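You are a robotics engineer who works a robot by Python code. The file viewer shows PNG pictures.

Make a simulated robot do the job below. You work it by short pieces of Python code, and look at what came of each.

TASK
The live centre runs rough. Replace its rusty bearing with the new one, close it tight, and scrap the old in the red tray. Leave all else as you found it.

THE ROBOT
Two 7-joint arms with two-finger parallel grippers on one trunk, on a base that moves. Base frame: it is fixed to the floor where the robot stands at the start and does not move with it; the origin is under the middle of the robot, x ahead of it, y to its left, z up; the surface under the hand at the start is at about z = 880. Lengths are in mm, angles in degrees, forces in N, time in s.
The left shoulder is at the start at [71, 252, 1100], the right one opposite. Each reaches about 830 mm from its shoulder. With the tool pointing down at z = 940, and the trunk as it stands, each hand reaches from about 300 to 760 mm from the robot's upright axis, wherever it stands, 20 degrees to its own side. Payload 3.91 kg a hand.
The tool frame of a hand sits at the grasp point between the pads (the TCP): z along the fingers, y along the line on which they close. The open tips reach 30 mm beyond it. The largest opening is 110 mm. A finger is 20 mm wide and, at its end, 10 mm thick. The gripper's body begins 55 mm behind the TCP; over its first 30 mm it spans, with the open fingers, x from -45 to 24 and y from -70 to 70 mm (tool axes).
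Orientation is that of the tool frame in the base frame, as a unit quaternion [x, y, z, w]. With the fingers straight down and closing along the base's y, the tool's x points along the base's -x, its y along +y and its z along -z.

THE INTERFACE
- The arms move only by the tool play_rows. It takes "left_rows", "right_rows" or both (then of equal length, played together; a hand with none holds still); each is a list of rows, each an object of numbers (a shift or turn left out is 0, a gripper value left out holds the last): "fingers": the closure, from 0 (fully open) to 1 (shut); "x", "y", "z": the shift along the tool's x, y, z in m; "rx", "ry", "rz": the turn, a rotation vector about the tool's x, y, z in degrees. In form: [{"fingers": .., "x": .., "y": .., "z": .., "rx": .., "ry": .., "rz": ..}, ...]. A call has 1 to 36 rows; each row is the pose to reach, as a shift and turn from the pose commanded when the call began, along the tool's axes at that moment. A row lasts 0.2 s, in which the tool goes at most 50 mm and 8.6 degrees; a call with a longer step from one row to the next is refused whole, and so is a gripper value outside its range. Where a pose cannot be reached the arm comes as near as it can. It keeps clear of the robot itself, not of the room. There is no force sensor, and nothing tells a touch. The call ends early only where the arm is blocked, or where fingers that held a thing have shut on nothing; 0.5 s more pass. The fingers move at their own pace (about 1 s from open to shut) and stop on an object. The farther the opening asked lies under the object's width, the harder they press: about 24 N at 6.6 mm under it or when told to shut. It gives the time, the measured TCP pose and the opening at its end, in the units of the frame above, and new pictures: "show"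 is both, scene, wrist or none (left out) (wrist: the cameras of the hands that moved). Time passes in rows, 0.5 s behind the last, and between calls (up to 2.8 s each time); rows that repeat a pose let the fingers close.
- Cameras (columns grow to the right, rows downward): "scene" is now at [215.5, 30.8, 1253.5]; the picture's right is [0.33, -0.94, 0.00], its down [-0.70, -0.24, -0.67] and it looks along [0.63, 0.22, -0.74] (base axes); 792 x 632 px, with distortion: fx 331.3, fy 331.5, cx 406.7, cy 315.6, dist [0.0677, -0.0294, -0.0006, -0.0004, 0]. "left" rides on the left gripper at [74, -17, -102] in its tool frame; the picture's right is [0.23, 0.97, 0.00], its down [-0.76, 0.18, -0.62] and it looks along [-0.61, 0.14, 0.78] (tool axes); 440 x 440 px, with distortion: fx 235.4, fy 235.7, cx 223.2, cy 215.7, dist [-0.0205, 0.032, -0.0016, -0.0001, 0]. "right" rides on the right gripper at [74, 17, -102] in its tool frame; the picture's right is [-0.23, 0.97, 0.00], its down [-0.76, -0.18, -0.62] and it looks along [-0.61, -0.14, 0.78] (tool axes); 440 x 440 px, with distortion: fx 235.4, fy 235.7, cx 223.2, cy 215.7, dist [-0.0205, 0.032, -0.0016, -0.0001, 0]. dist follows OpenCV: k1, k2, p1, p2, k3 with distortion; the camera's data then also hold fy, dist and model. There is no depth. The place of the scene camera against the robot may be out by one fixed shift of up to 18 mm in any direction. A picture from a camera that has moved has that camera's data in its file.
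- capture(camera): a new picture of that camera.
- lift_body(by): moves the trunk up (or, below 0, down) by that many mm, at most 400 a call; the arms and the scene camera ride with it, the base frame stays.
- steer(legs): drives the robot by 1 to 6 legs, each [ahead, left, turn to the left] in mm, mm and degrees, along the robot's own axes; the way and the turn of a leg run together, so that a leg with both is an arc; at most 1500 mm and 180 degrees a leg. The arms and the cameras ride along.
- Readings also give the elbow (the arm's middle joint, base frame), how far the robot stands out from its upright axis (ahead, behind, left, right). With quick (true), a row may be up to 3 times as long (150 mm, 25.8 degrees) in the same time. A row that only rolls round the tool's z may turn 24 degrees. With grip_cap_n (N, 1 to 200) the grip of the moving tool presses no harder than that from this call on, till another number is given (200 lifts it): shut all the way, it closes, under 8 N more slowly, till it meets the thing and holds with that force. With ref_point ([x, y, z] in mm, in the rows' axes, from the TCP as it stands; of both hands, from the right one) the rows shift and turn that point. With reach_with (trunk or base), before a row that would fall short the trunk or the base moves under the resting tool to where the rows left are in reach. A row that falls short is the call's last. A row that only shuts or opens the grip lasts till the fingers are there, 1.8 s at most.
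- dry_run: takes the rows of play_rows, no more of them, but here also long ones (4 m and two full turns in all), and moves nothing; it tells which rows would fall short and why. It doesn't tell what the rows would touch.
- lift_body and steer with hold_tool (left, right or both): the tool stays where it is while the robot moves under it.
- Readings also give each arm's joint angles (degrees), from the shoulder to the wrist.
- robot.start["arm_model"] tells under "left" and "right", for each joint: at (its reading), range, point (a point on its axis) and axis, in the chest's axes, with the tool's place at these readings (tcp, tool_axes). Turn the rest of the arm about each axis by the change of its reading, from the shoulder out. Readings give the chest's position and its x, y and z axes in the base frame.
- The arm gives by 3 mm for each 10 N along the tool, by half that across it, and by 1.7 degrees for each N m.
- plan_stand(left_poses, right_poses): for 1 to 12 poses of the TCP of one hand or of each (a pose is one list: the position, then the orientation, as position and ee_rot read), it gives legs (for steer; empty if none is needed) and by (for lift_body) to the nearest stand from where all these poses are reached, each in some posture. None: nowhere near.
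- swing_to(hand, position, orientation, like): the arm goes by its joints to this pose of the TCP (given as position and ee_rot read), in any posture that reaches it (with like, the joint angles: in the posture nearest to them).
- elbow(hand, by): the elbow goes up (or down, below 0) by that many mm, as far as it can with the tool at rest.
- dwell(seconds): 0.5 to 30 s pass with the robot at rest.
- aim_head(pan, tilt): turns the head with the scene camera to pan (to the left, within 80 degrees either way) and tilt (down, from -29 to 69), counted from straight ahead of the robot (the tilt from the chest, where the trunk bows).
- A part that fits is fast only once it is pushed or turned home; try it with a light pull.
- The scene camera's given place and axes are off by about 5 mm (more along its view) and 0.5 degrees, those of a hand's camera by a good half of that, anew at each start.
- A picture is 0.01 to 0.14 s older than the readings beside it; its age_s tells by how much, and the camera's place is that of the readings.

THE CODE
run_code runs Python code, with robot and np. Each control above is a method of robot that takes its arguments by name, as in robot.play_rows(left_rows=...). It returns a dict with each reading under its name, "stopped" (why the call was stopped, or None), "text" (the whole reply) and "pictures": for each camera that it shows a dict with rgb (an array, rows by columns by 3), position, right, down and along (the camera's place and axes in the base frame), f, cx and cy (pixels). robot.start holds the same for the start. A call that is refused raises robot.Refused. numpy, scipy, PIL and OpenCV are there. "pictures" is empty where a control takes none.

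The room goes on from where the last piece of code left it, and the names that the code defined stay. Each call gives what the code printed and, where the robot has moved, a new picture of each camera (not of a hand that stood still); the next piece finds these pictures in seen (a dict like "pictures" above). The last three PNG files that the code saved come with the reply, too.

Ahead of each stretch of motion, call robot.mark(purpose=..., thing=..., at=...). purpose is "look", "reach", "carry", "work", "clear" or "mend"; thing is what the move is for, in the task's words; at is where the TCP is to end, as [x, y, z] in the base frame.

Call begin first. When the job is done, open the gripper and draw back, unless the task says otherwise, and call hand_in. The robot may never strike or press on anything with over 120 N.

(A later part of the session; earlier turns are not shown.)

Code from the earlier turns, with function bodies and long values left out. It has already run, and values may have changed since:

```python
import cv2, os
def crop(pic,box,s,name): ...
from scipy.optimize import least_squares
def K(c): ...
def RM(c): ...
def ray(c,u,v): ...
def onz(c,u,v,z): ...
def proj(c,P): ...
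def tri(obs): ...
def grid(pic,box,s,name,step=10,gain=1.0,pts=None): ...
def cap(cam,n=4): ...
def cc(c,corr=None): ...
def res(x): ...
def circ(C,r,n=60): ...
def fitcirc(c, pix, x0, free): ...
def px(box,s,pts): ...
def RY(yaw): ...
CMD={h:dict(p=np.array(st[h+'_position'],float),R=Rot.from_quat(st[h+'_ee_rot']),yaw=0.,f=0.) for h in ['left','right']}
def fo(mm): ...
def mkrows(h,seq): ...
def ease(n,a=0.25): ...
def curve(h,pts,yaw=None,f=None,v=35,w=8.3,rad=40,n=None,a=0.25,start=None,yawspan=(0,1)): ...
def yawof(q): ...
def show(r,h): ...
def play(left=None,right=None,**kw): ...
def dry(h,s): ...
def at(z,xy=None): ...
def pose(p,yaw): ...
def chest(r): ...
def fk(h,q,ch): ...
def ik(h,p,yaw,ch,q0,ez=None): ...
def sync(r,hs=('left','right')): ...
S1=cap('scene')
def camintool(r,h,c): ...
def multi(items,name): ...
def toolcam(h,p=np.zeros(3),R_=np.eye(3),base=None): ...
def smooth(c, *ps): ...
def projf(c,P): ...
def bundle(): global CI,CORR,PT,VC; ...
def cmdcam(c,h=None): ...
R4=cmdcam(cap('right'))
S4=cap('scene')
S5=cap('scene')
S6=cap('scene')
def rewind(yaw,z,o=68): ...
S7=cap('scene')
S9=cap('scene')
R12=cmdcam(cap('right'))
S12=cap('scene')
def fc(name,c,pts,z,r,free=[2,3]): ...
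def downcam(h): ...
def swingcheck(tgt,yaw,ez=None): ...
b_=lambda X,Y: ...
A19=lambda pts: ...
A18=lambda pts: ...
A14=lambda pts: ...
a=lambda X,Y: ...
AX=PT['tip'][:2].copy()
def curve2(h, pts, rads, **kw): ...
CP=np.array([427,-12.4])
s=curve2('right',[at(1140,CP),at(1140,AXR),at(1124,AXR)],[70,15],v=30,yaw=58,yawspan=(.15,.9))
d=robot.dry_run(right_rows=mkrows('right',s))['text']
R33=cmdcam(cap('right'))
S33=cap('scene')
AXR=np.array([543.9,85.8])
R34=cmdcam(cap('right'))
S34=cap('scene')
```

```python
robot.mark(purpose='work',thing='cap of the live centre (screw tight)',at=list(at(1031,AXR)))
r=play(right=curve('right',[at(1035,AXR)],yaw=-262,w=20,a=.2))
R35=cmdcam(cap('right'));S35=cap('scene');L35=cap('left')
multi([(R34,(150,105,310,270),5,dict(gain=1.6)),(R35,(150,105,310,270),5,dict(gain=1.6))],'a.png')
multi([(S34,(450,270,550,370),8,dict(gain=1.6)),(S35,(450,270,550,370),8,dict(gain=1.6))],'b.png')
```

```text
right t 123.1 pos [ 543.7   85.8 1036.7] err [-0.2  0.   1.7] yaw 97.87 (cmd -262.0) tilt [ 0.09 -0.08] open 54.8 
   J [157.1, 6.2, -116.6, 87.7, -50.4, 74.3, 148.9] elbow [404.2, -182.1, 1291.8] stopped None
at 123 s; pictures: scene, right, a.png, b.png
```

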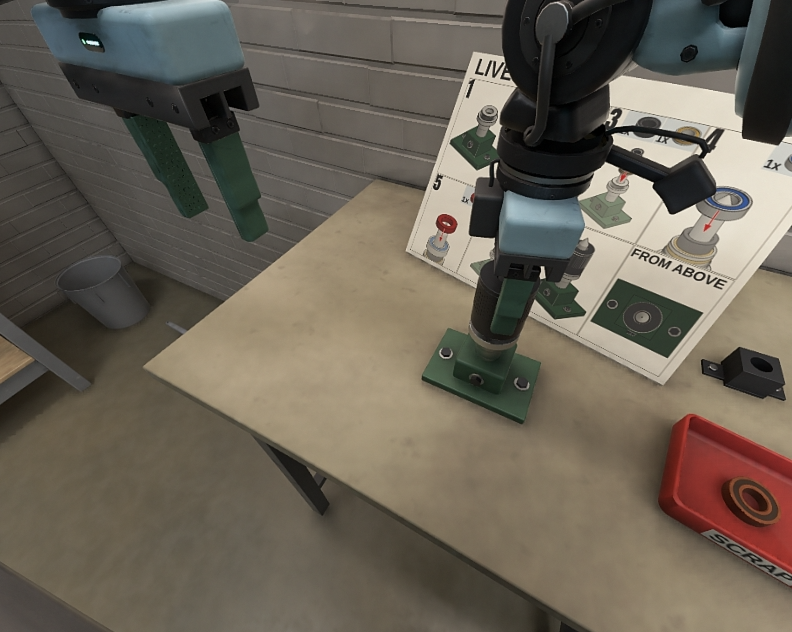

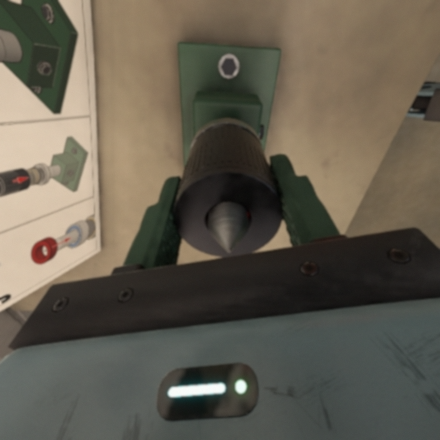

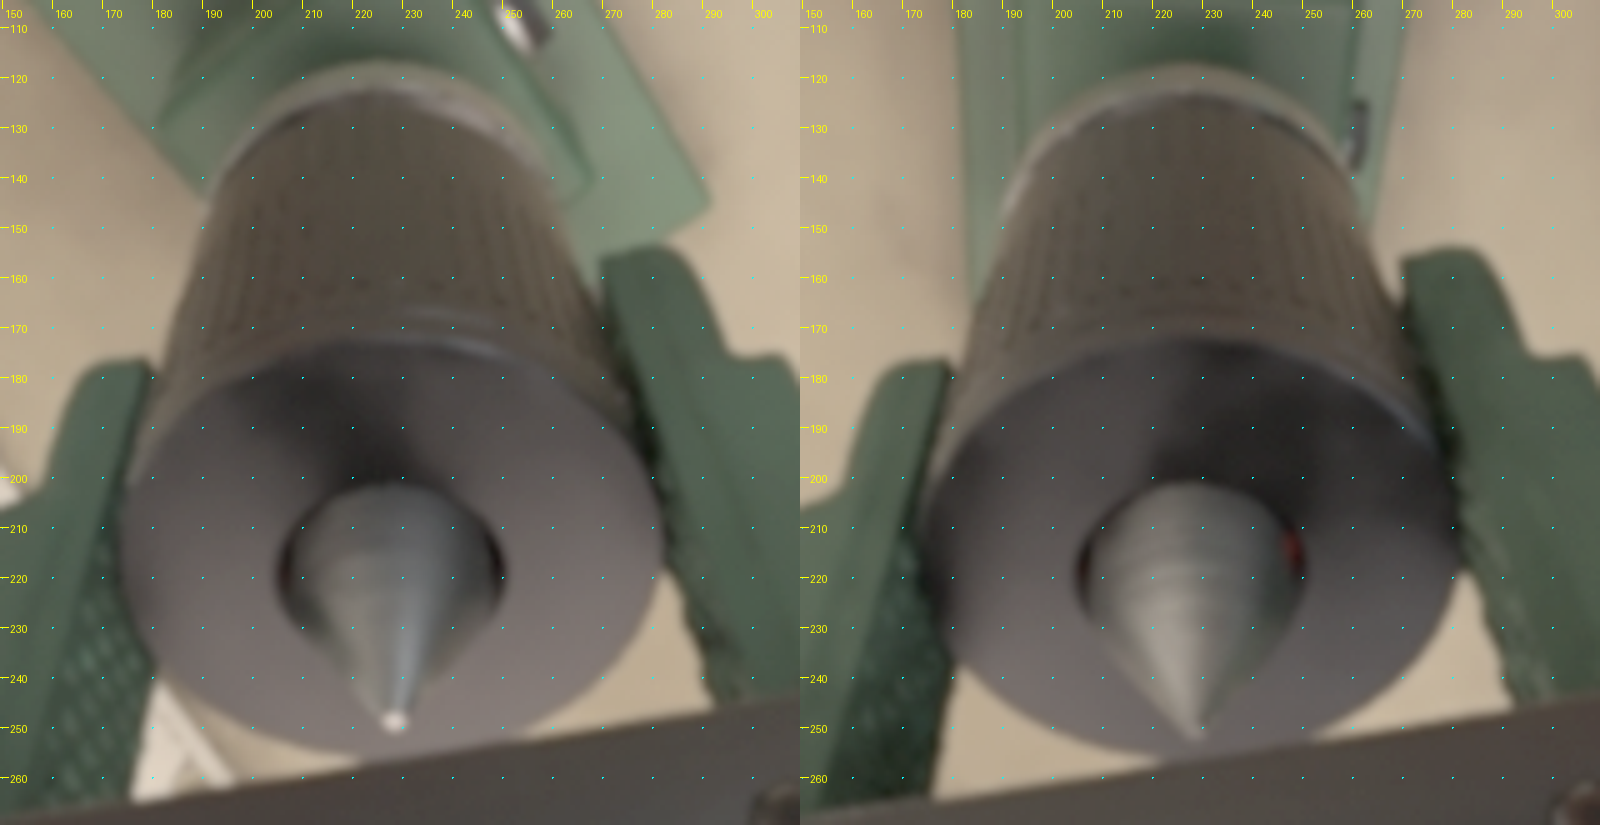

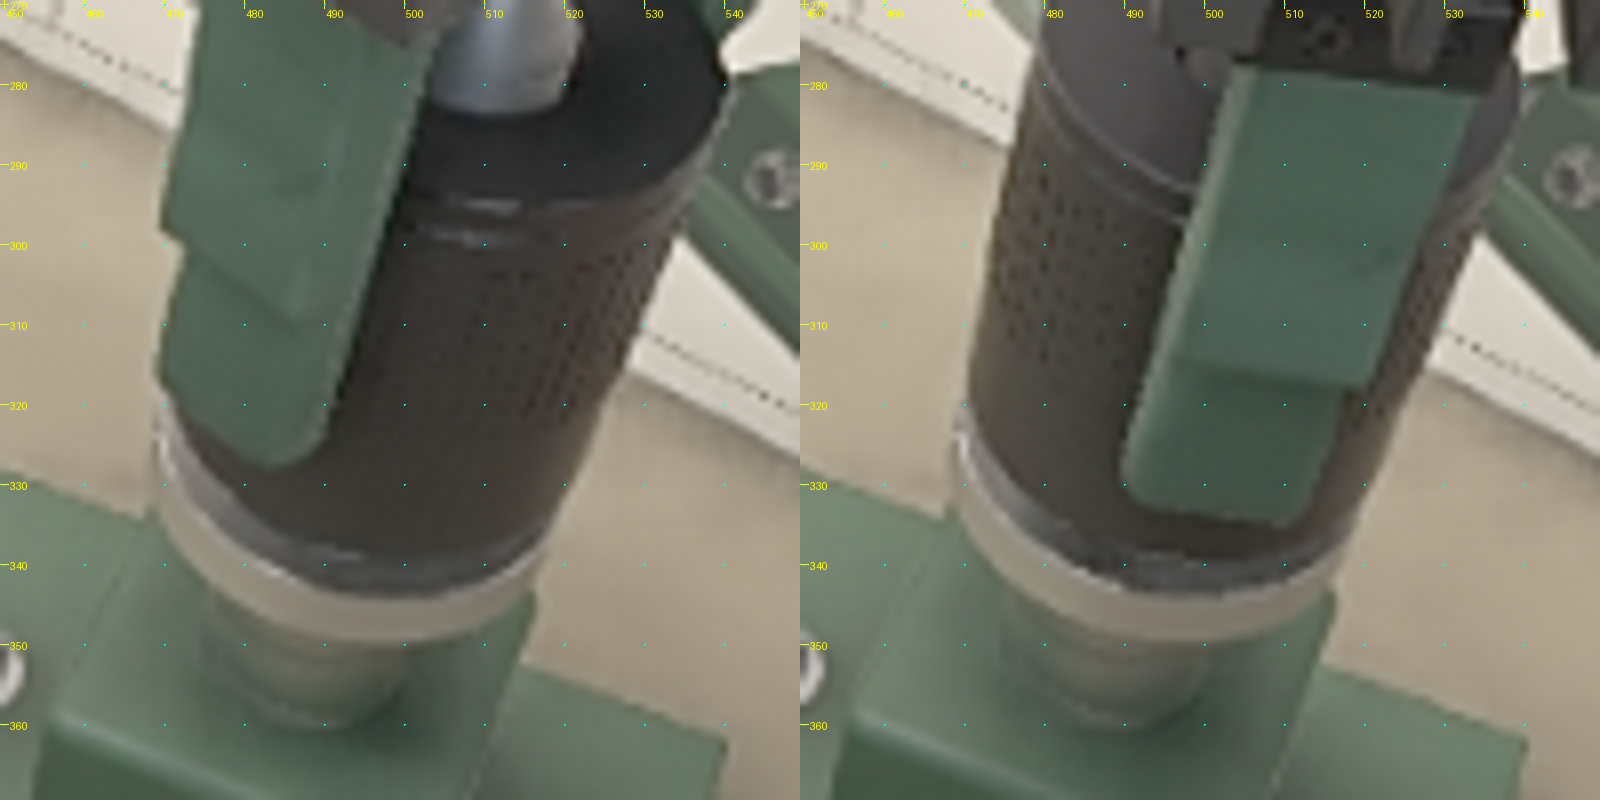

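```python
P=[]
for z0 in [1037.0,1035.2]:
    r=rewind(58,z0)
    if r['stopped']: break
    r=play(right=curve('right',[at(z0-2.4,AXR)],yaw=-262,w=22,a=.15))
    P.append((cmdcam(cap('right')),cap('scene')))
    if r['stopped']: break
multi([(p[0],(150,105,310,270),5,dict(gain=1.6)) for p in P],'a.png')
multi([(p[1],(450,270,550,370),6,dict(gain=1.6)) for p in P]+[(S4,(450,270,550,370),6,dict(gain=1.6))],'b.png')
```

```text
right t 128.3 pos [ 543.4   86.  1037. ] err [-0.5  0.2  0. ] yaw 58.15 (cmd 58.0) tilt [-0.16  0.04] open 54.7 
   J [131.3, 10.6, -82.9, 87.5, -78.8, 99.6, -159.6] elbow [456.5, -206.2, 1168.6] stopped None
right t 132.1 pos [ 543.5   85.8 1034.4] err [-0.4  0.  -0.2] yaw 97.70 (cmd -262.0) tilt [-0.01  0.16] open 54.7 
   J [156.3, 6.6, -115.7, 87.7, -51.4, 74.7, 149.6] elbow [405.7, -183.3, 1288.2] stopped None
right t 137.4 pos [ 543.3   86.1 1033.9] err [-0.6  0.3 -1.3] yaw 58.31 (cmd 58.0) tilt [-0.32  0.34] open 54.7 
   J [131.0, 10.7, -82.6, 87.7, -79.0, 99.6, -159.7] elbow [457.9, -206.2, 1165.7] stopped None
right t 141.2 pos [ 544.5   84.7 1033.4] err [ 0.6 -1.1  0.6] yaw 97.95 (cmd -262.0) tilt [-0.17  0.15] open 54.7 
   J [155.6, 6.8, -115.2, 87.8, -52.0, 74.8, 149.7] elbow [408.2, -185.5, 1285.0] stopped None
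at 141 s; pictures: scene, a.png, b.png
```

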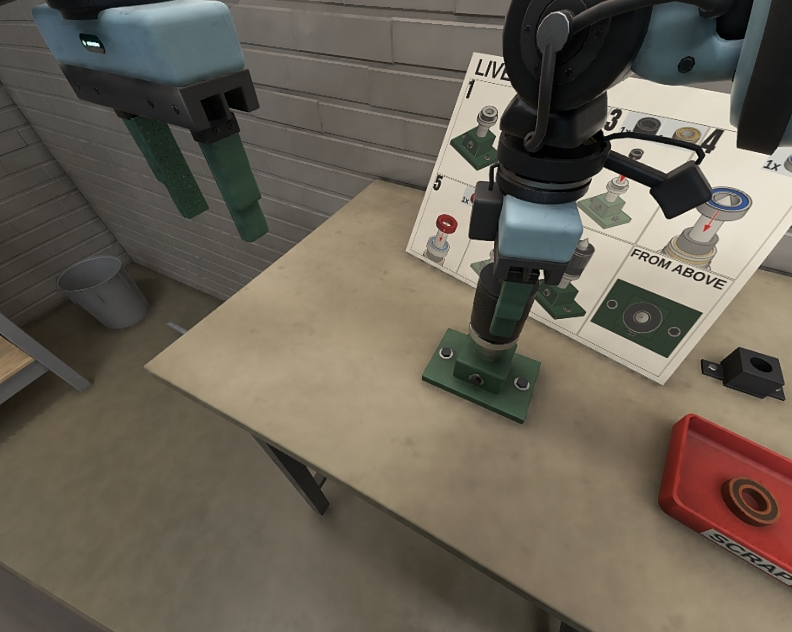

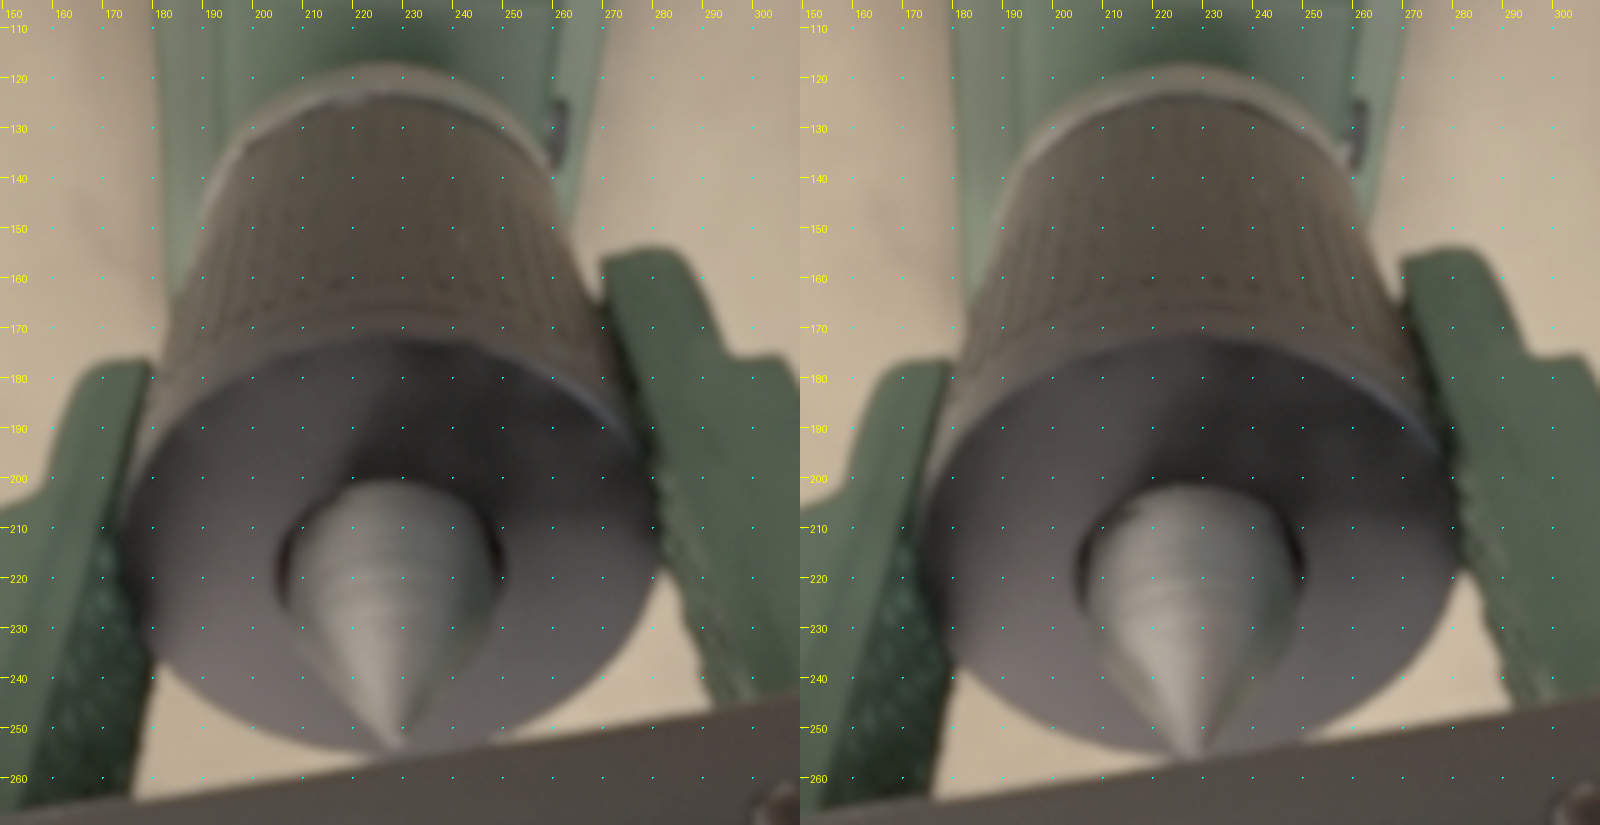

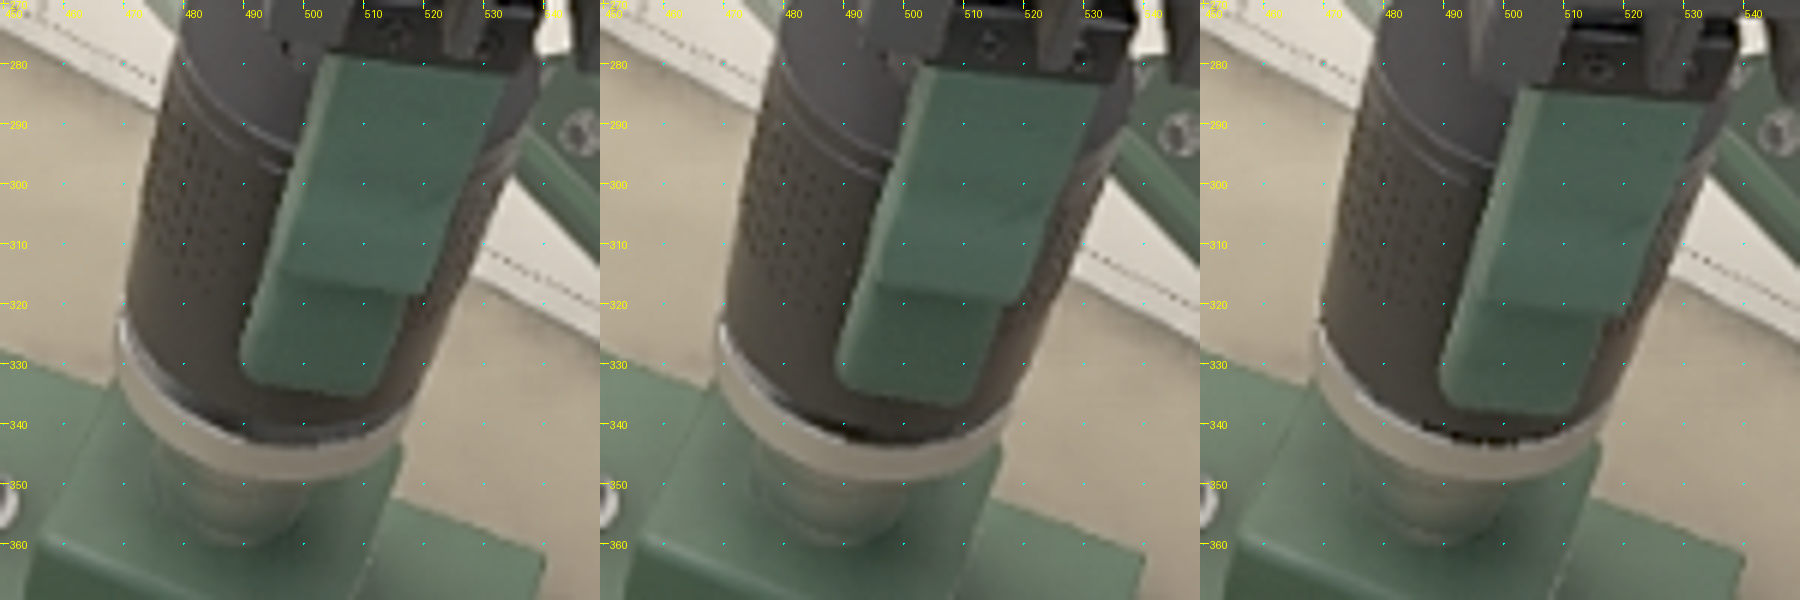

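```python
r=rewind(58,1033.4)
r=play(right=curve('right',[at(1031.2,AXR)],yaw=-262,w=22,a=.25))
R36=cmdcam(cap('right'));S36=cap('scene')
multi([(R36,(150,105,310,270),5,dict(gain=1.6)),(R4,(150,105,310,270),5,dict(gain=1.6))],'a.png')
multi([(S36,(450,270,550,370),6,dict(gain=1.6)),(S7,(450,270,550,370),6,dict(gain=1.6)),(S4,(450,270,550,370),6,dict(gain=1.6))],'b.png')
```

```text
right t 146.5 pos [ 544.1   84.4 1033.4] err [ 0.2 -1.4  0. ] yaw 58.31 (cmd 58.0) tilt [-0.16  0.04] open 54.6 
   J [130.3, 10.7, -82.2, 87.9, -79.7, 99.9, -159.4] elbow [458.5, -204.9, 1166.5] stopped None
right t 150.7 pos [ 544.3   85.1 1030.7] err [ 0.4 -0.7 -0.5] yaw 97.95 (cmd -262.0) tilt [-0.16 -0.01] open 54.6 
   J [154.3, 7.2, -113.8, 87.9, -53.7, 75.7, 150.6] elbow [410.7, -186.1, 1279.4] stopped None
at 151 s; pictures: scene, a.png, b.png
```

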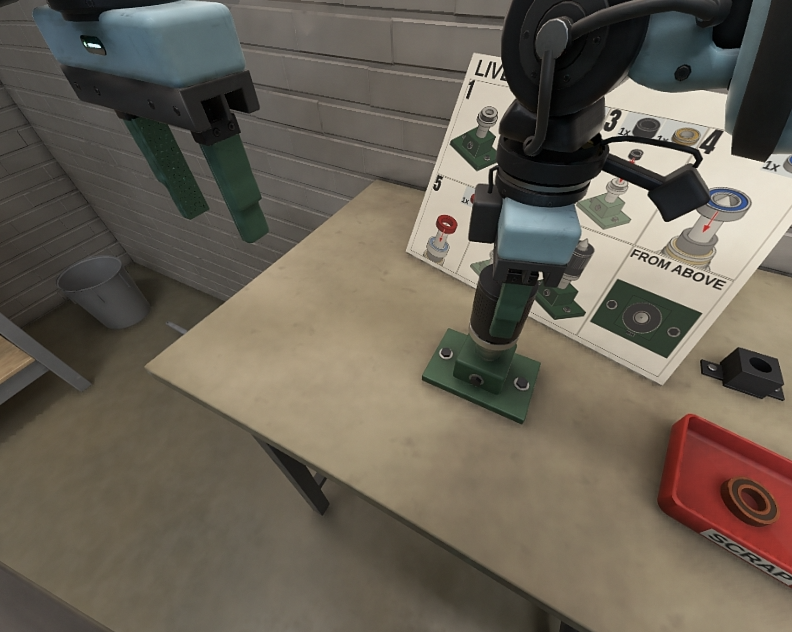

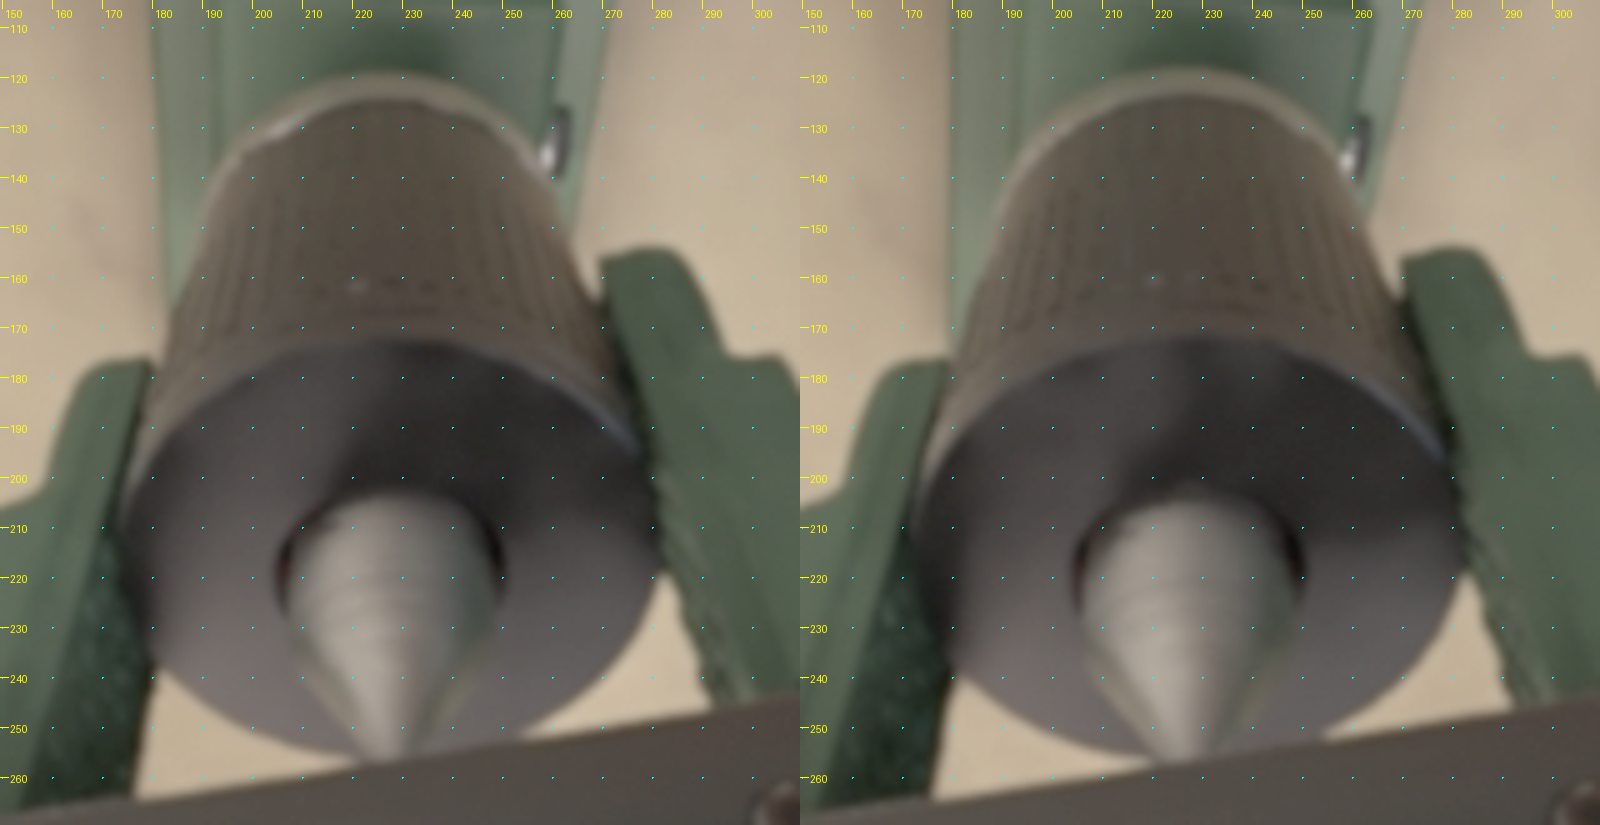

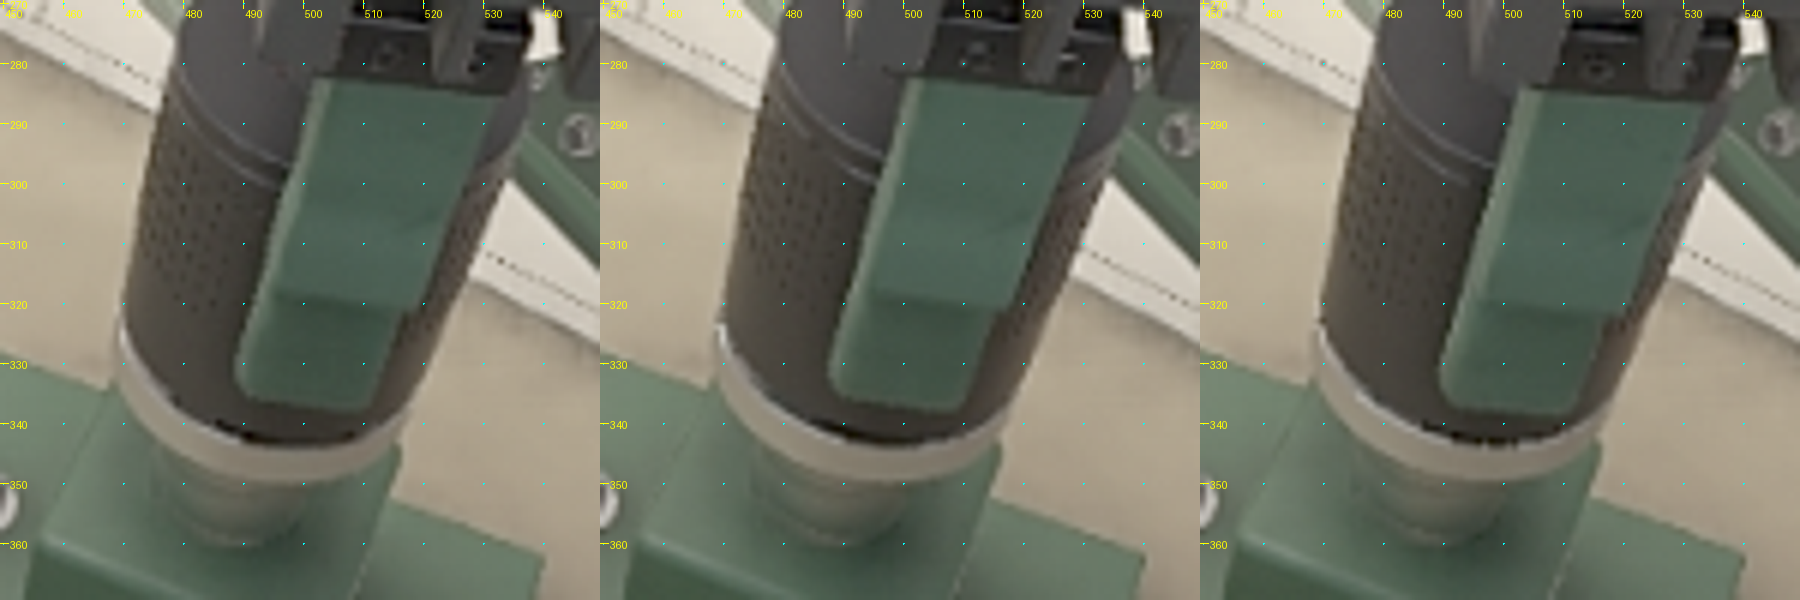

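```python
r=rewind(58,1031.6)
R37=cmdcam(cap('right'))
def lag(r): return (yawof(r['right_ee_rot'])-CMD['right']['yaw']+180)%360-180
P=[]
for y in [-92,-122,-152,-182,-212,-242,-262]:
    z=1031.5-(58-y)/180
    r=play(right=curve('right',[at(z,AXR)],yaw=y,w=16 if y==-92 else 8,a=.25 if y==-92 else .02))
    print('lag',lag(r));P.append((cmdcam(cap('right')),cap('scene')))
    if r['stopped'] or lag(r)>0.9: break
multi([(R37,(150,105,310,270),5,dict(gain=1.6)),(P[-1][0],(150,105,310,270),5,dict(gain=1.6))],'a.png')
multi([(P[-1][1],(450,270,550,370),8,dict(gain=1.6)),(S1,(450,270,550,370),8,dict(gain=1.6))],'b.png')
```

```text
right t 156.4 pos [ 544.    85.2 1030.3] err [ 0.1 -0.6 -1.3] yaw 58.15 (cmd 58.0) tilt [-0.11  0.2 ] open 54.5 
   J [130.3, 10.8, -83.0, 88.1, -79.6, 99.2, -159.3] elbow [455.2, -204.4, 1164.0] stopped None
right t 159.4 pos [ 543.8   86.3 1031.2] err [-0.1   0.5   0.53] yaw -91.46 (cmd -92.0) tilt [0. 0.] open 54.5 
   J [137.7, 11.0, -92.4, 87.9, -72.3, 91.7, -11.5] elbow [449.0, -209.4, 1203.1] stopped None
lag 0.5413460702549742
right t 160.5 pos [ 542.9   83.7 1030.5] err [-1.  -2.1  0. ] yaw -120.77 (cmd -122.0) tilt [0. 0.] open 54.5 
   J [140.2, 10.9, -95.5, 88.2, -69.9, 89.2, 17.0] elbow [444.4, -204.9, 1213.3] stopped None
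lag 1.2338195944377617
at 160 s; pictures: scene, right, a.png, b.png
```

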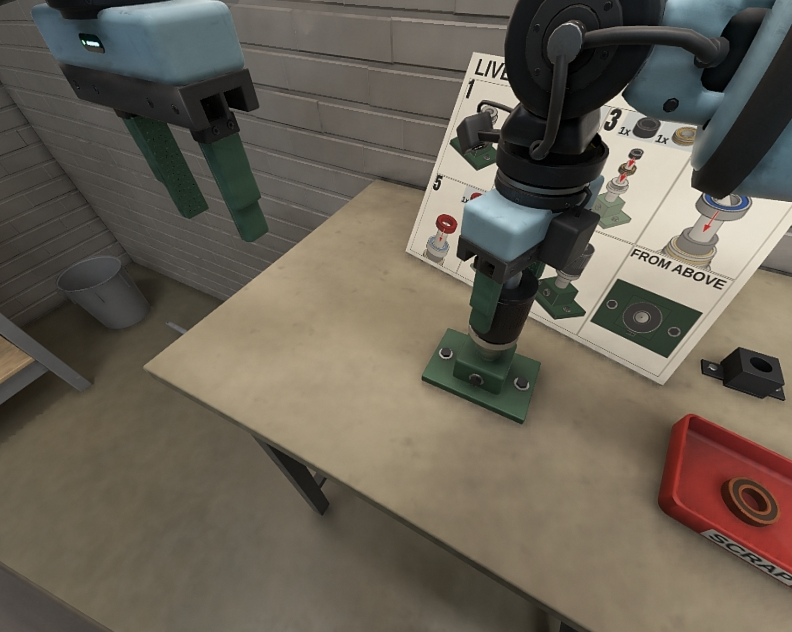

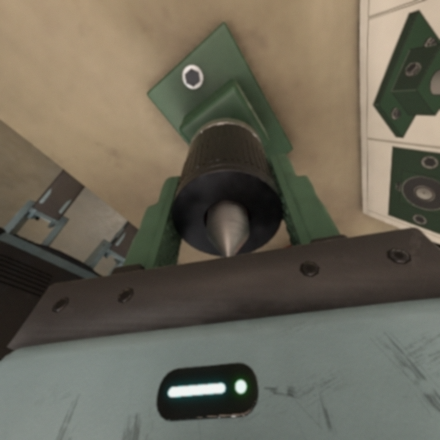

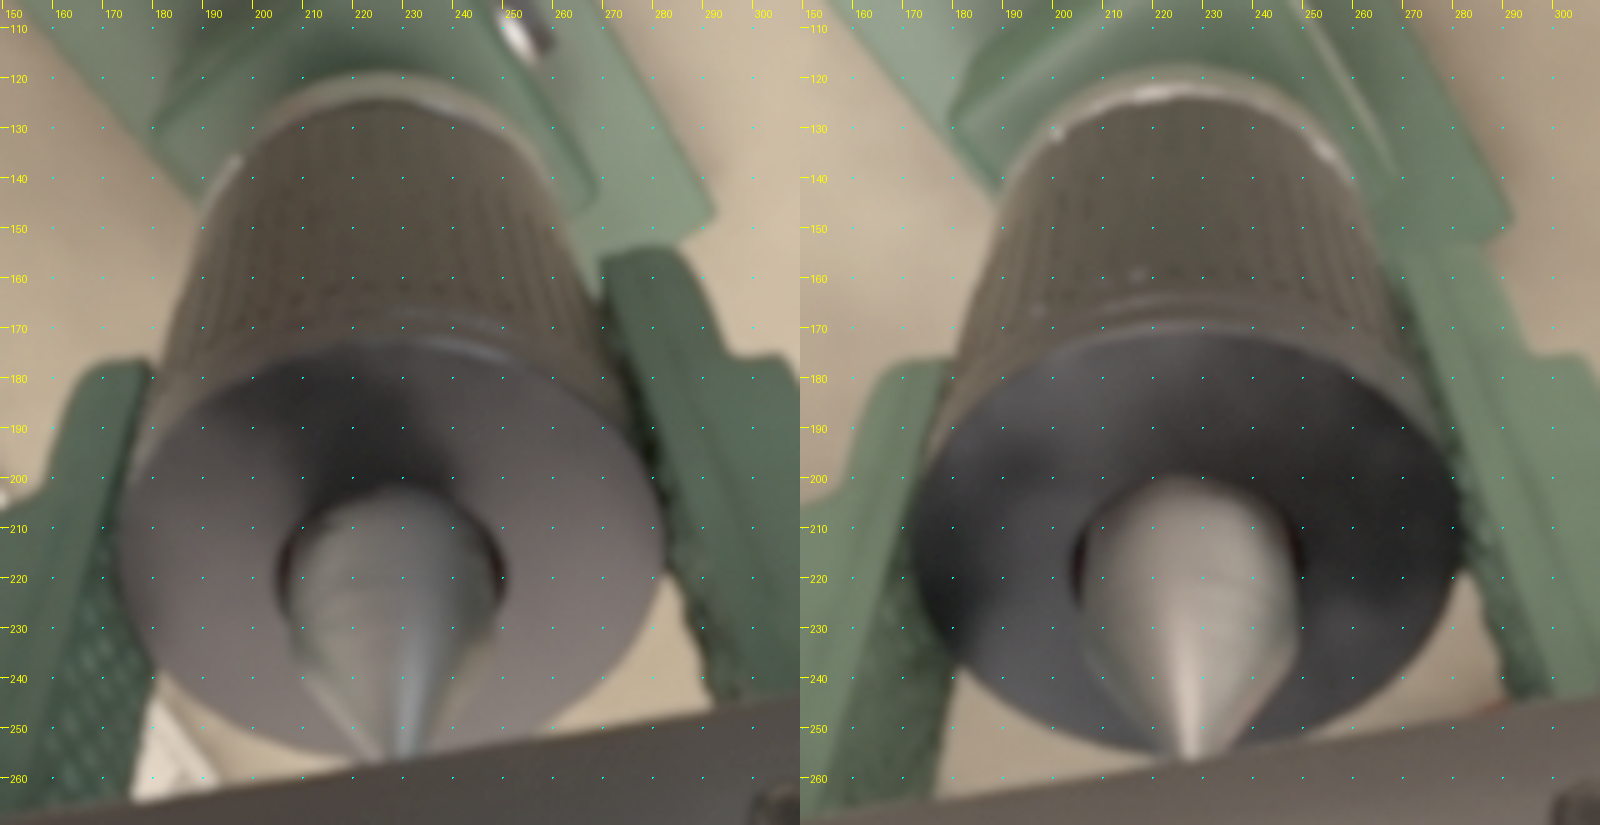

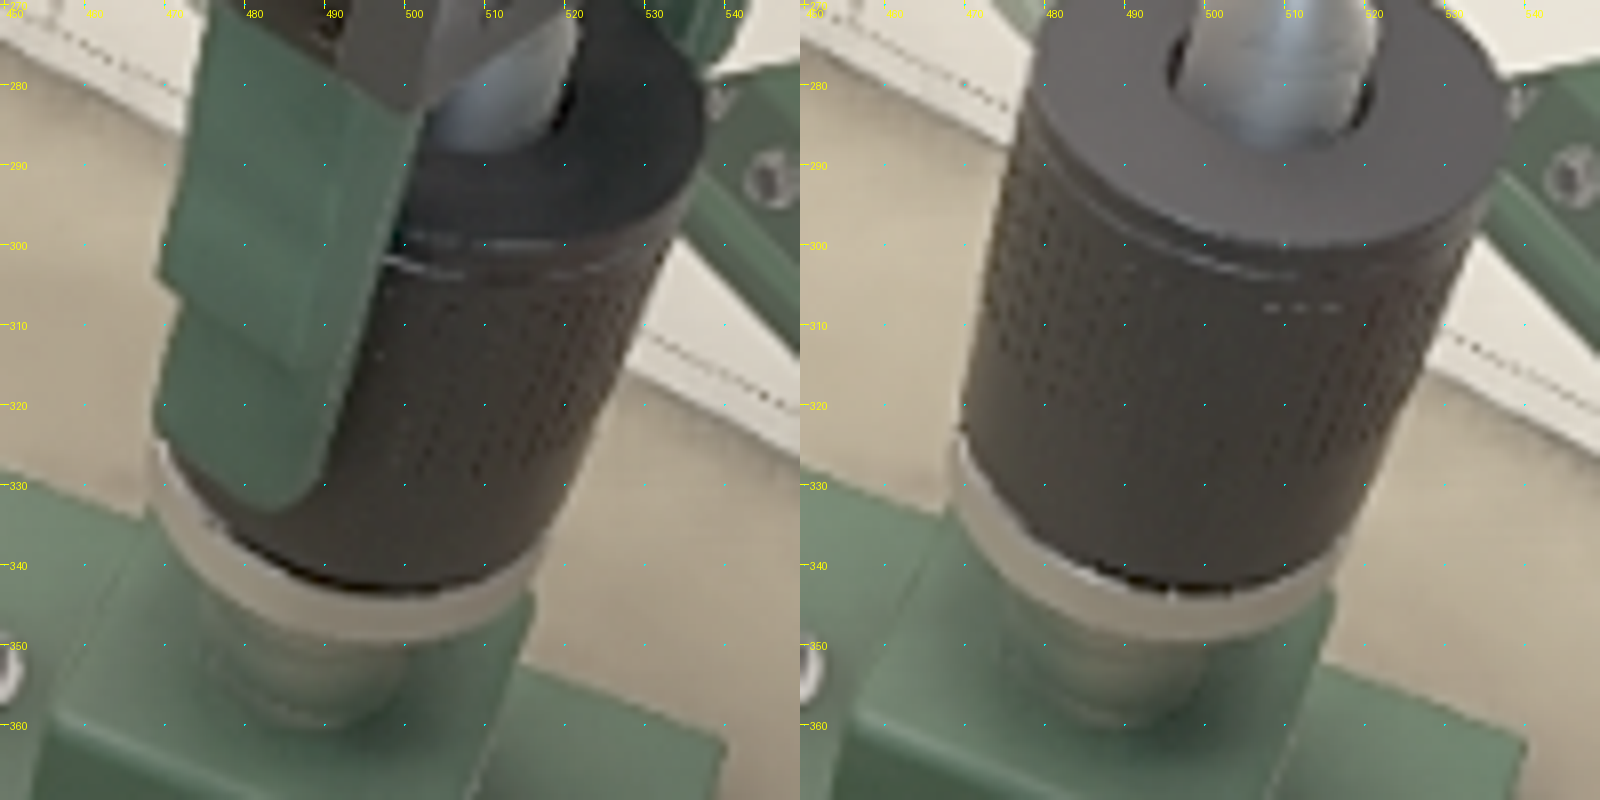

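```python
Ra=cmdcam(cap('right',10));Sa=cap('scene',10)
r=play(right=curve('right',[at(1030.4,AXR)],yaw=-141,w=6,a=.02));print('lag',lag(r))
Rb=cmdcam(cap('right',10));Sb=cap('scene',10)
def unwrap(c,img,C,zs,angs,rad=27.4):
    A,Z=np.meshgrid(np.radians(angs),zs);P_=np.c_[(C[0]+rad*np.cos(A)).ravel(),(C[1]+rad*np.sin(A)).ravel(),Z.ravel()]
    uv=projf(c,P_).astype(np.float32).reshape(len(zs),len(angs),2)
    return cv2.remap(img.astype(np.float32).mean(2),uv[...,0],uv[...,1],cv2.INTER_CUBIC)
from scipy.ndimage import gaussian_filter1d as gf
def prof(*a):
    p=unwrap(*a).mean(0);return p-gf(p,16)
angs=np.arange(120,240,.25);T=downcam('right')
pr=[prof(T,c['rgb'],[0,0],np.arange(-22,-3,.5),angs) for c in (R37,P[0][0],Ra,Rb)]
ns=np.arange(24,90);sp=[sum(abs(np.sum(p*np.exp(-1j*n*np.radians(angs)))) for p in pr) for n in ns];N=ns[np.argmax(sp)];print('ribs',N)
for p in pr:
    z=np.sum(p*np.exp(-1j*N*np.radians(angs)));print('hand view phase deg',-np.degrees(np.angle(z))/N,abs(z))
angs2=np.arange(175,250,.25)
for c in (Sa,Sb):
    p=prof(VC['S1'],c['rgb'],AX,np.arange(1005,1028,.5),angs2);z=np.sum(p*np.exp(-1j*N*np.radians(angs2)));print('scene phase',-np.degrees(np.angle(z))/N,abs(z))
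multi([(Sa,(450,270,550,370),8,dict(gain=1.8)),(Sb,(450,270,550,370),8,dict(gain=1.8))],'b.png')
multi([(Ra,(150,105,310,270),5,dict(gain=1.6)),(Rb,(150,105,310,270),5,dict(gain=1.6))],'a.png')
```

```text
right t 161.5 pos [ 543.    85.1 1029.5] err [-0.9 -0.7 -0.9] yaw -139.50 (cmd -141.0) tilt [0.11 0.04] open 54.5 
   J [141.3, 10.7, -97.0, 88.1, -68.8, 88.0, 35.3] elbow [441.6, -206.5, 1219.9] stopped None
lag 1.4950402401140366
ribs 48
hand view phase deg -0.7098891322630111 228.43525461405787
hand view phase deg -0.42350218480793567 247.9440894308071
hand view phase deg -2.2024825491396274 180.1900006992858
hand view phase deg 2.8256870570425403 280.9973105440321
scene phase 0.598492028012373 126.91027100110766
scene phase 0.8614771611535724 139.72032967473527
at 162 s; pictures: scene, right, b.png, a.png
```

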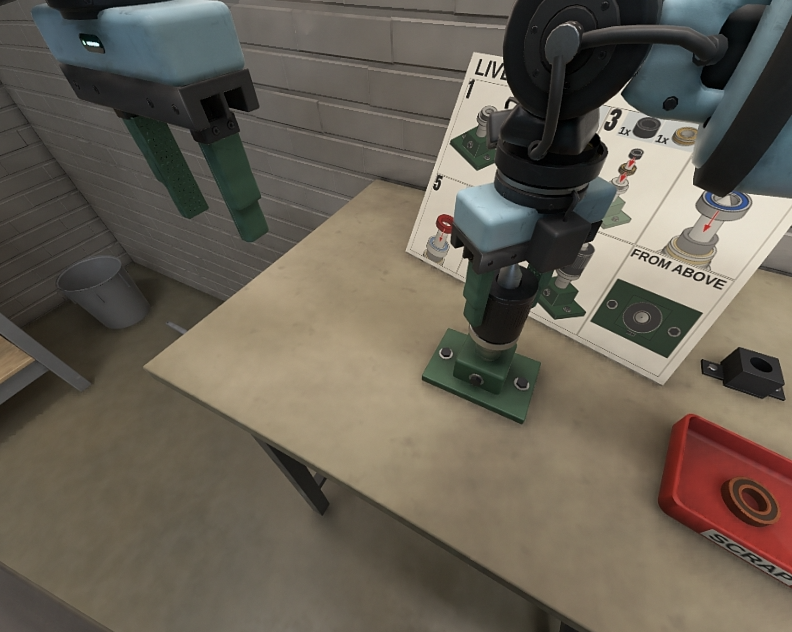

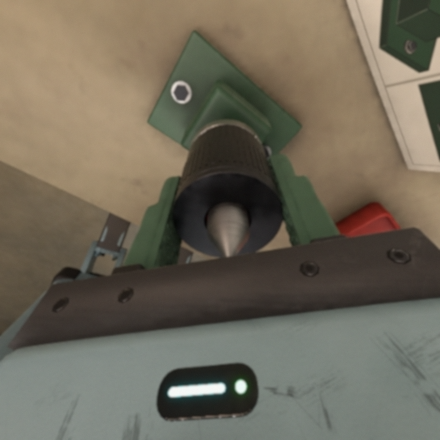

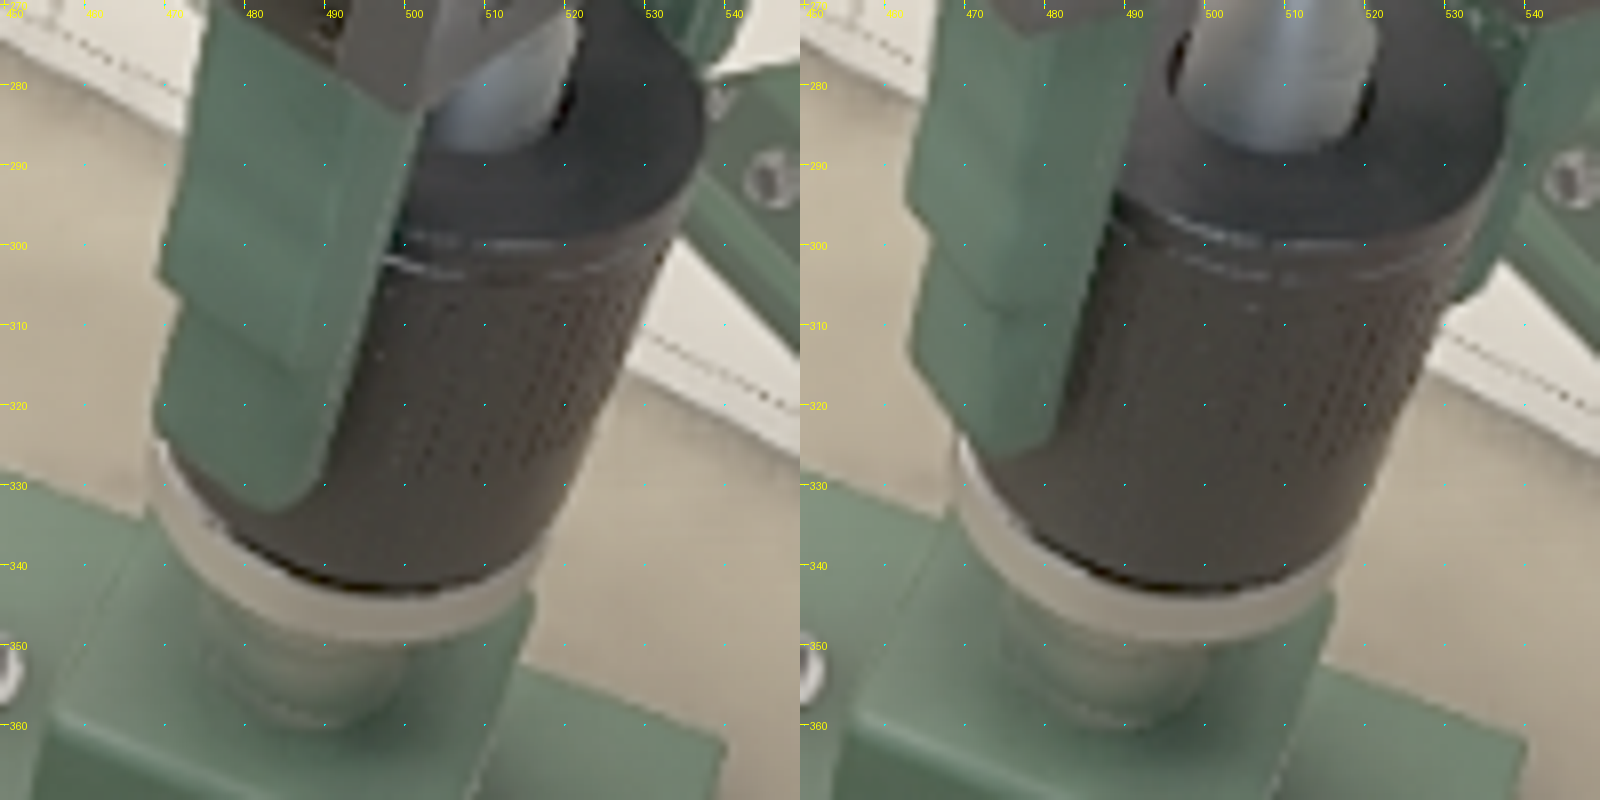

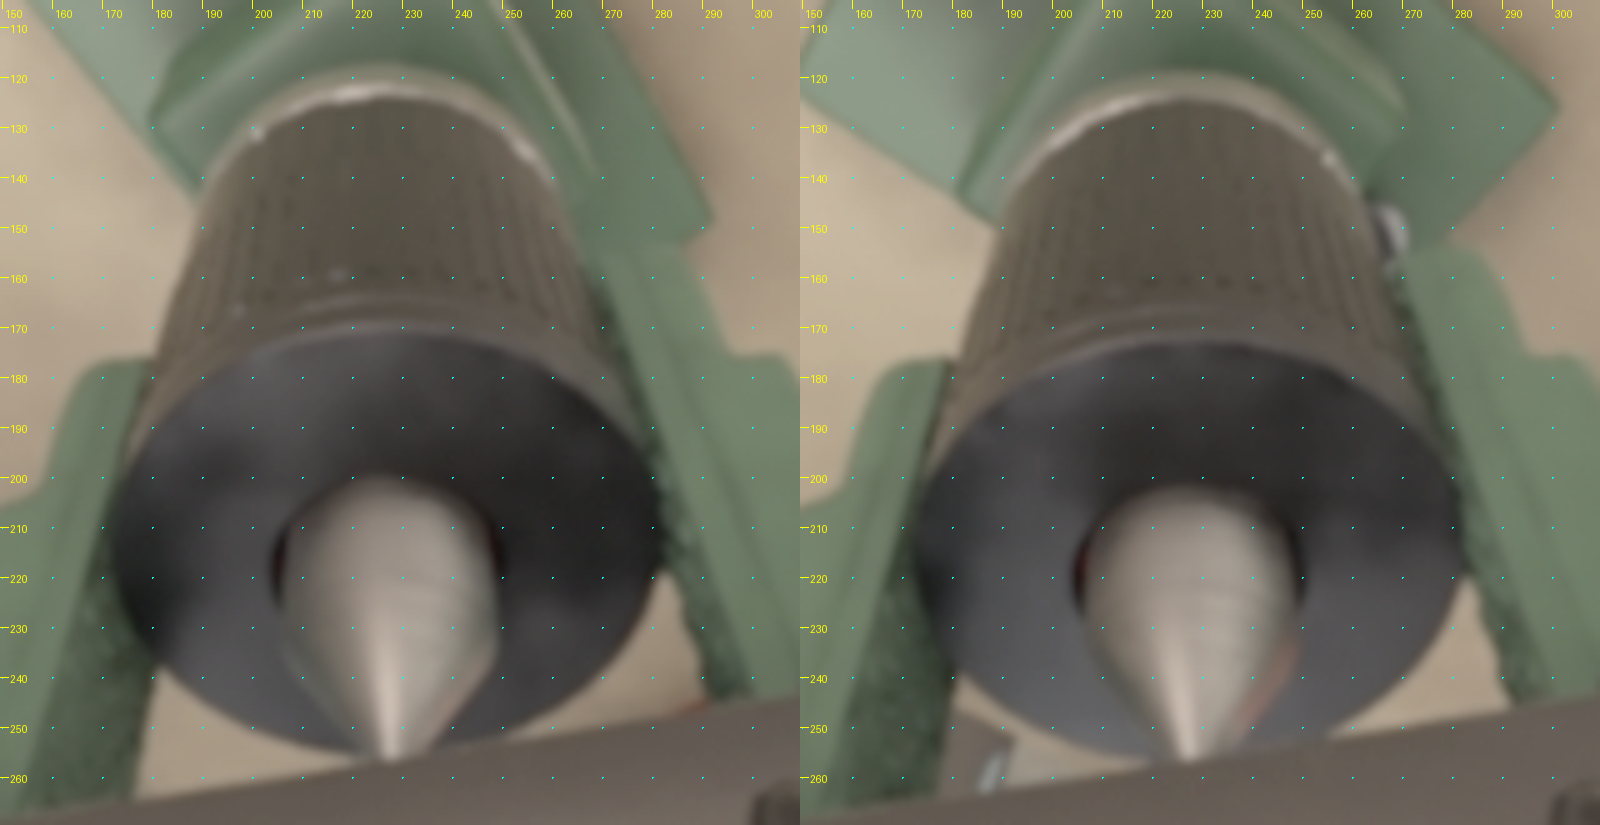

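```python
robot.mark(purpose='clear',thing='cap of the live centre',at=[450,-140,1130])
r=play(right=[(at(1030.4,AXR),-141,fo(80))])
Sc=cap('scene',10);Rc=cmdcam(cap('right',10))
def g(c): return np.log(c['rgb'].astype(np.float32).mean(2)+8)
def shift(a,b,box):
    A=g(a);B=g(b);A=A-cv2.GaussianBlur(A,(0,0),3);B=B-cv2.GaussianBlur(B,(0,0),3)
    Y,X=np.mgrid[box[1]:box[3],box[0]:box[2]]
    from scipy.ndimage import map_coordinates as mc
    a_=A[Y,X].ravel();sub=B[box[1]-8:box[3]+8,box[0]-8:box[2]+8].astype(float)
    s=least_squares(lambda p:p[2]*mc(sub,[Y-box[1]+8+p[1],X-box[0]+8+p[0]],order=3).ravel()-a_,[0.01,0.01,1.]);return s.x[:2]
for nm,c in [('S5 90',S5),('S6 316',S6),('S9 636',S9),('Sb',Sb),('Sc',Sc)]:
    print(nm,'stand',shift(S1,c,(420,345,545,425)),'hole',shift(S1,c,(503,282,523,292)),'rim',shift(S1,c,(500,295,525,307)))
multi([(Sc,(450,250,550,370),8,dict(gain=1.8)),(S1,(450,250,550,370),8,dict(gain=1.8))],'b.png')
print(proj(VC['S1'],[at(1042),at(1043)]))
```

```text
right t 162.1 pos [ 543.    85.1 1029.5] err [-0.9 -0.7 -0.9] yaw -140.85 (cmd -141.0) tilt [0.07 0.15] open 79.5 
   J [141.4, 10.8, -97.1, 88.2, -68.7, 87.9, 36.7] elbow [441.6, -206.5, 1219.9] stopped None
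S5 90 stand [0.06 0.13] hole [-0.16  0.33] rim [0.57 0.26]
S6 316 stand [0.04 0.29] hole [0.26 0.67] rim [2.62 0.27]
S9 636 stand [-0.04  0.58] hole [0.32 0.47] rim [ 1.82 -0.54]
Sb stand [0.07 0.21] hole [-0.03  1.2 ] rim [1.51 1.14]
Sc stand [0.08 0.17] hole [-0.07  1.16] rim [-0.47  0.42]
[[507.94 280.32]
 [508.18 279.53]]
at 162 s; pictures: scene, right, b.png
```

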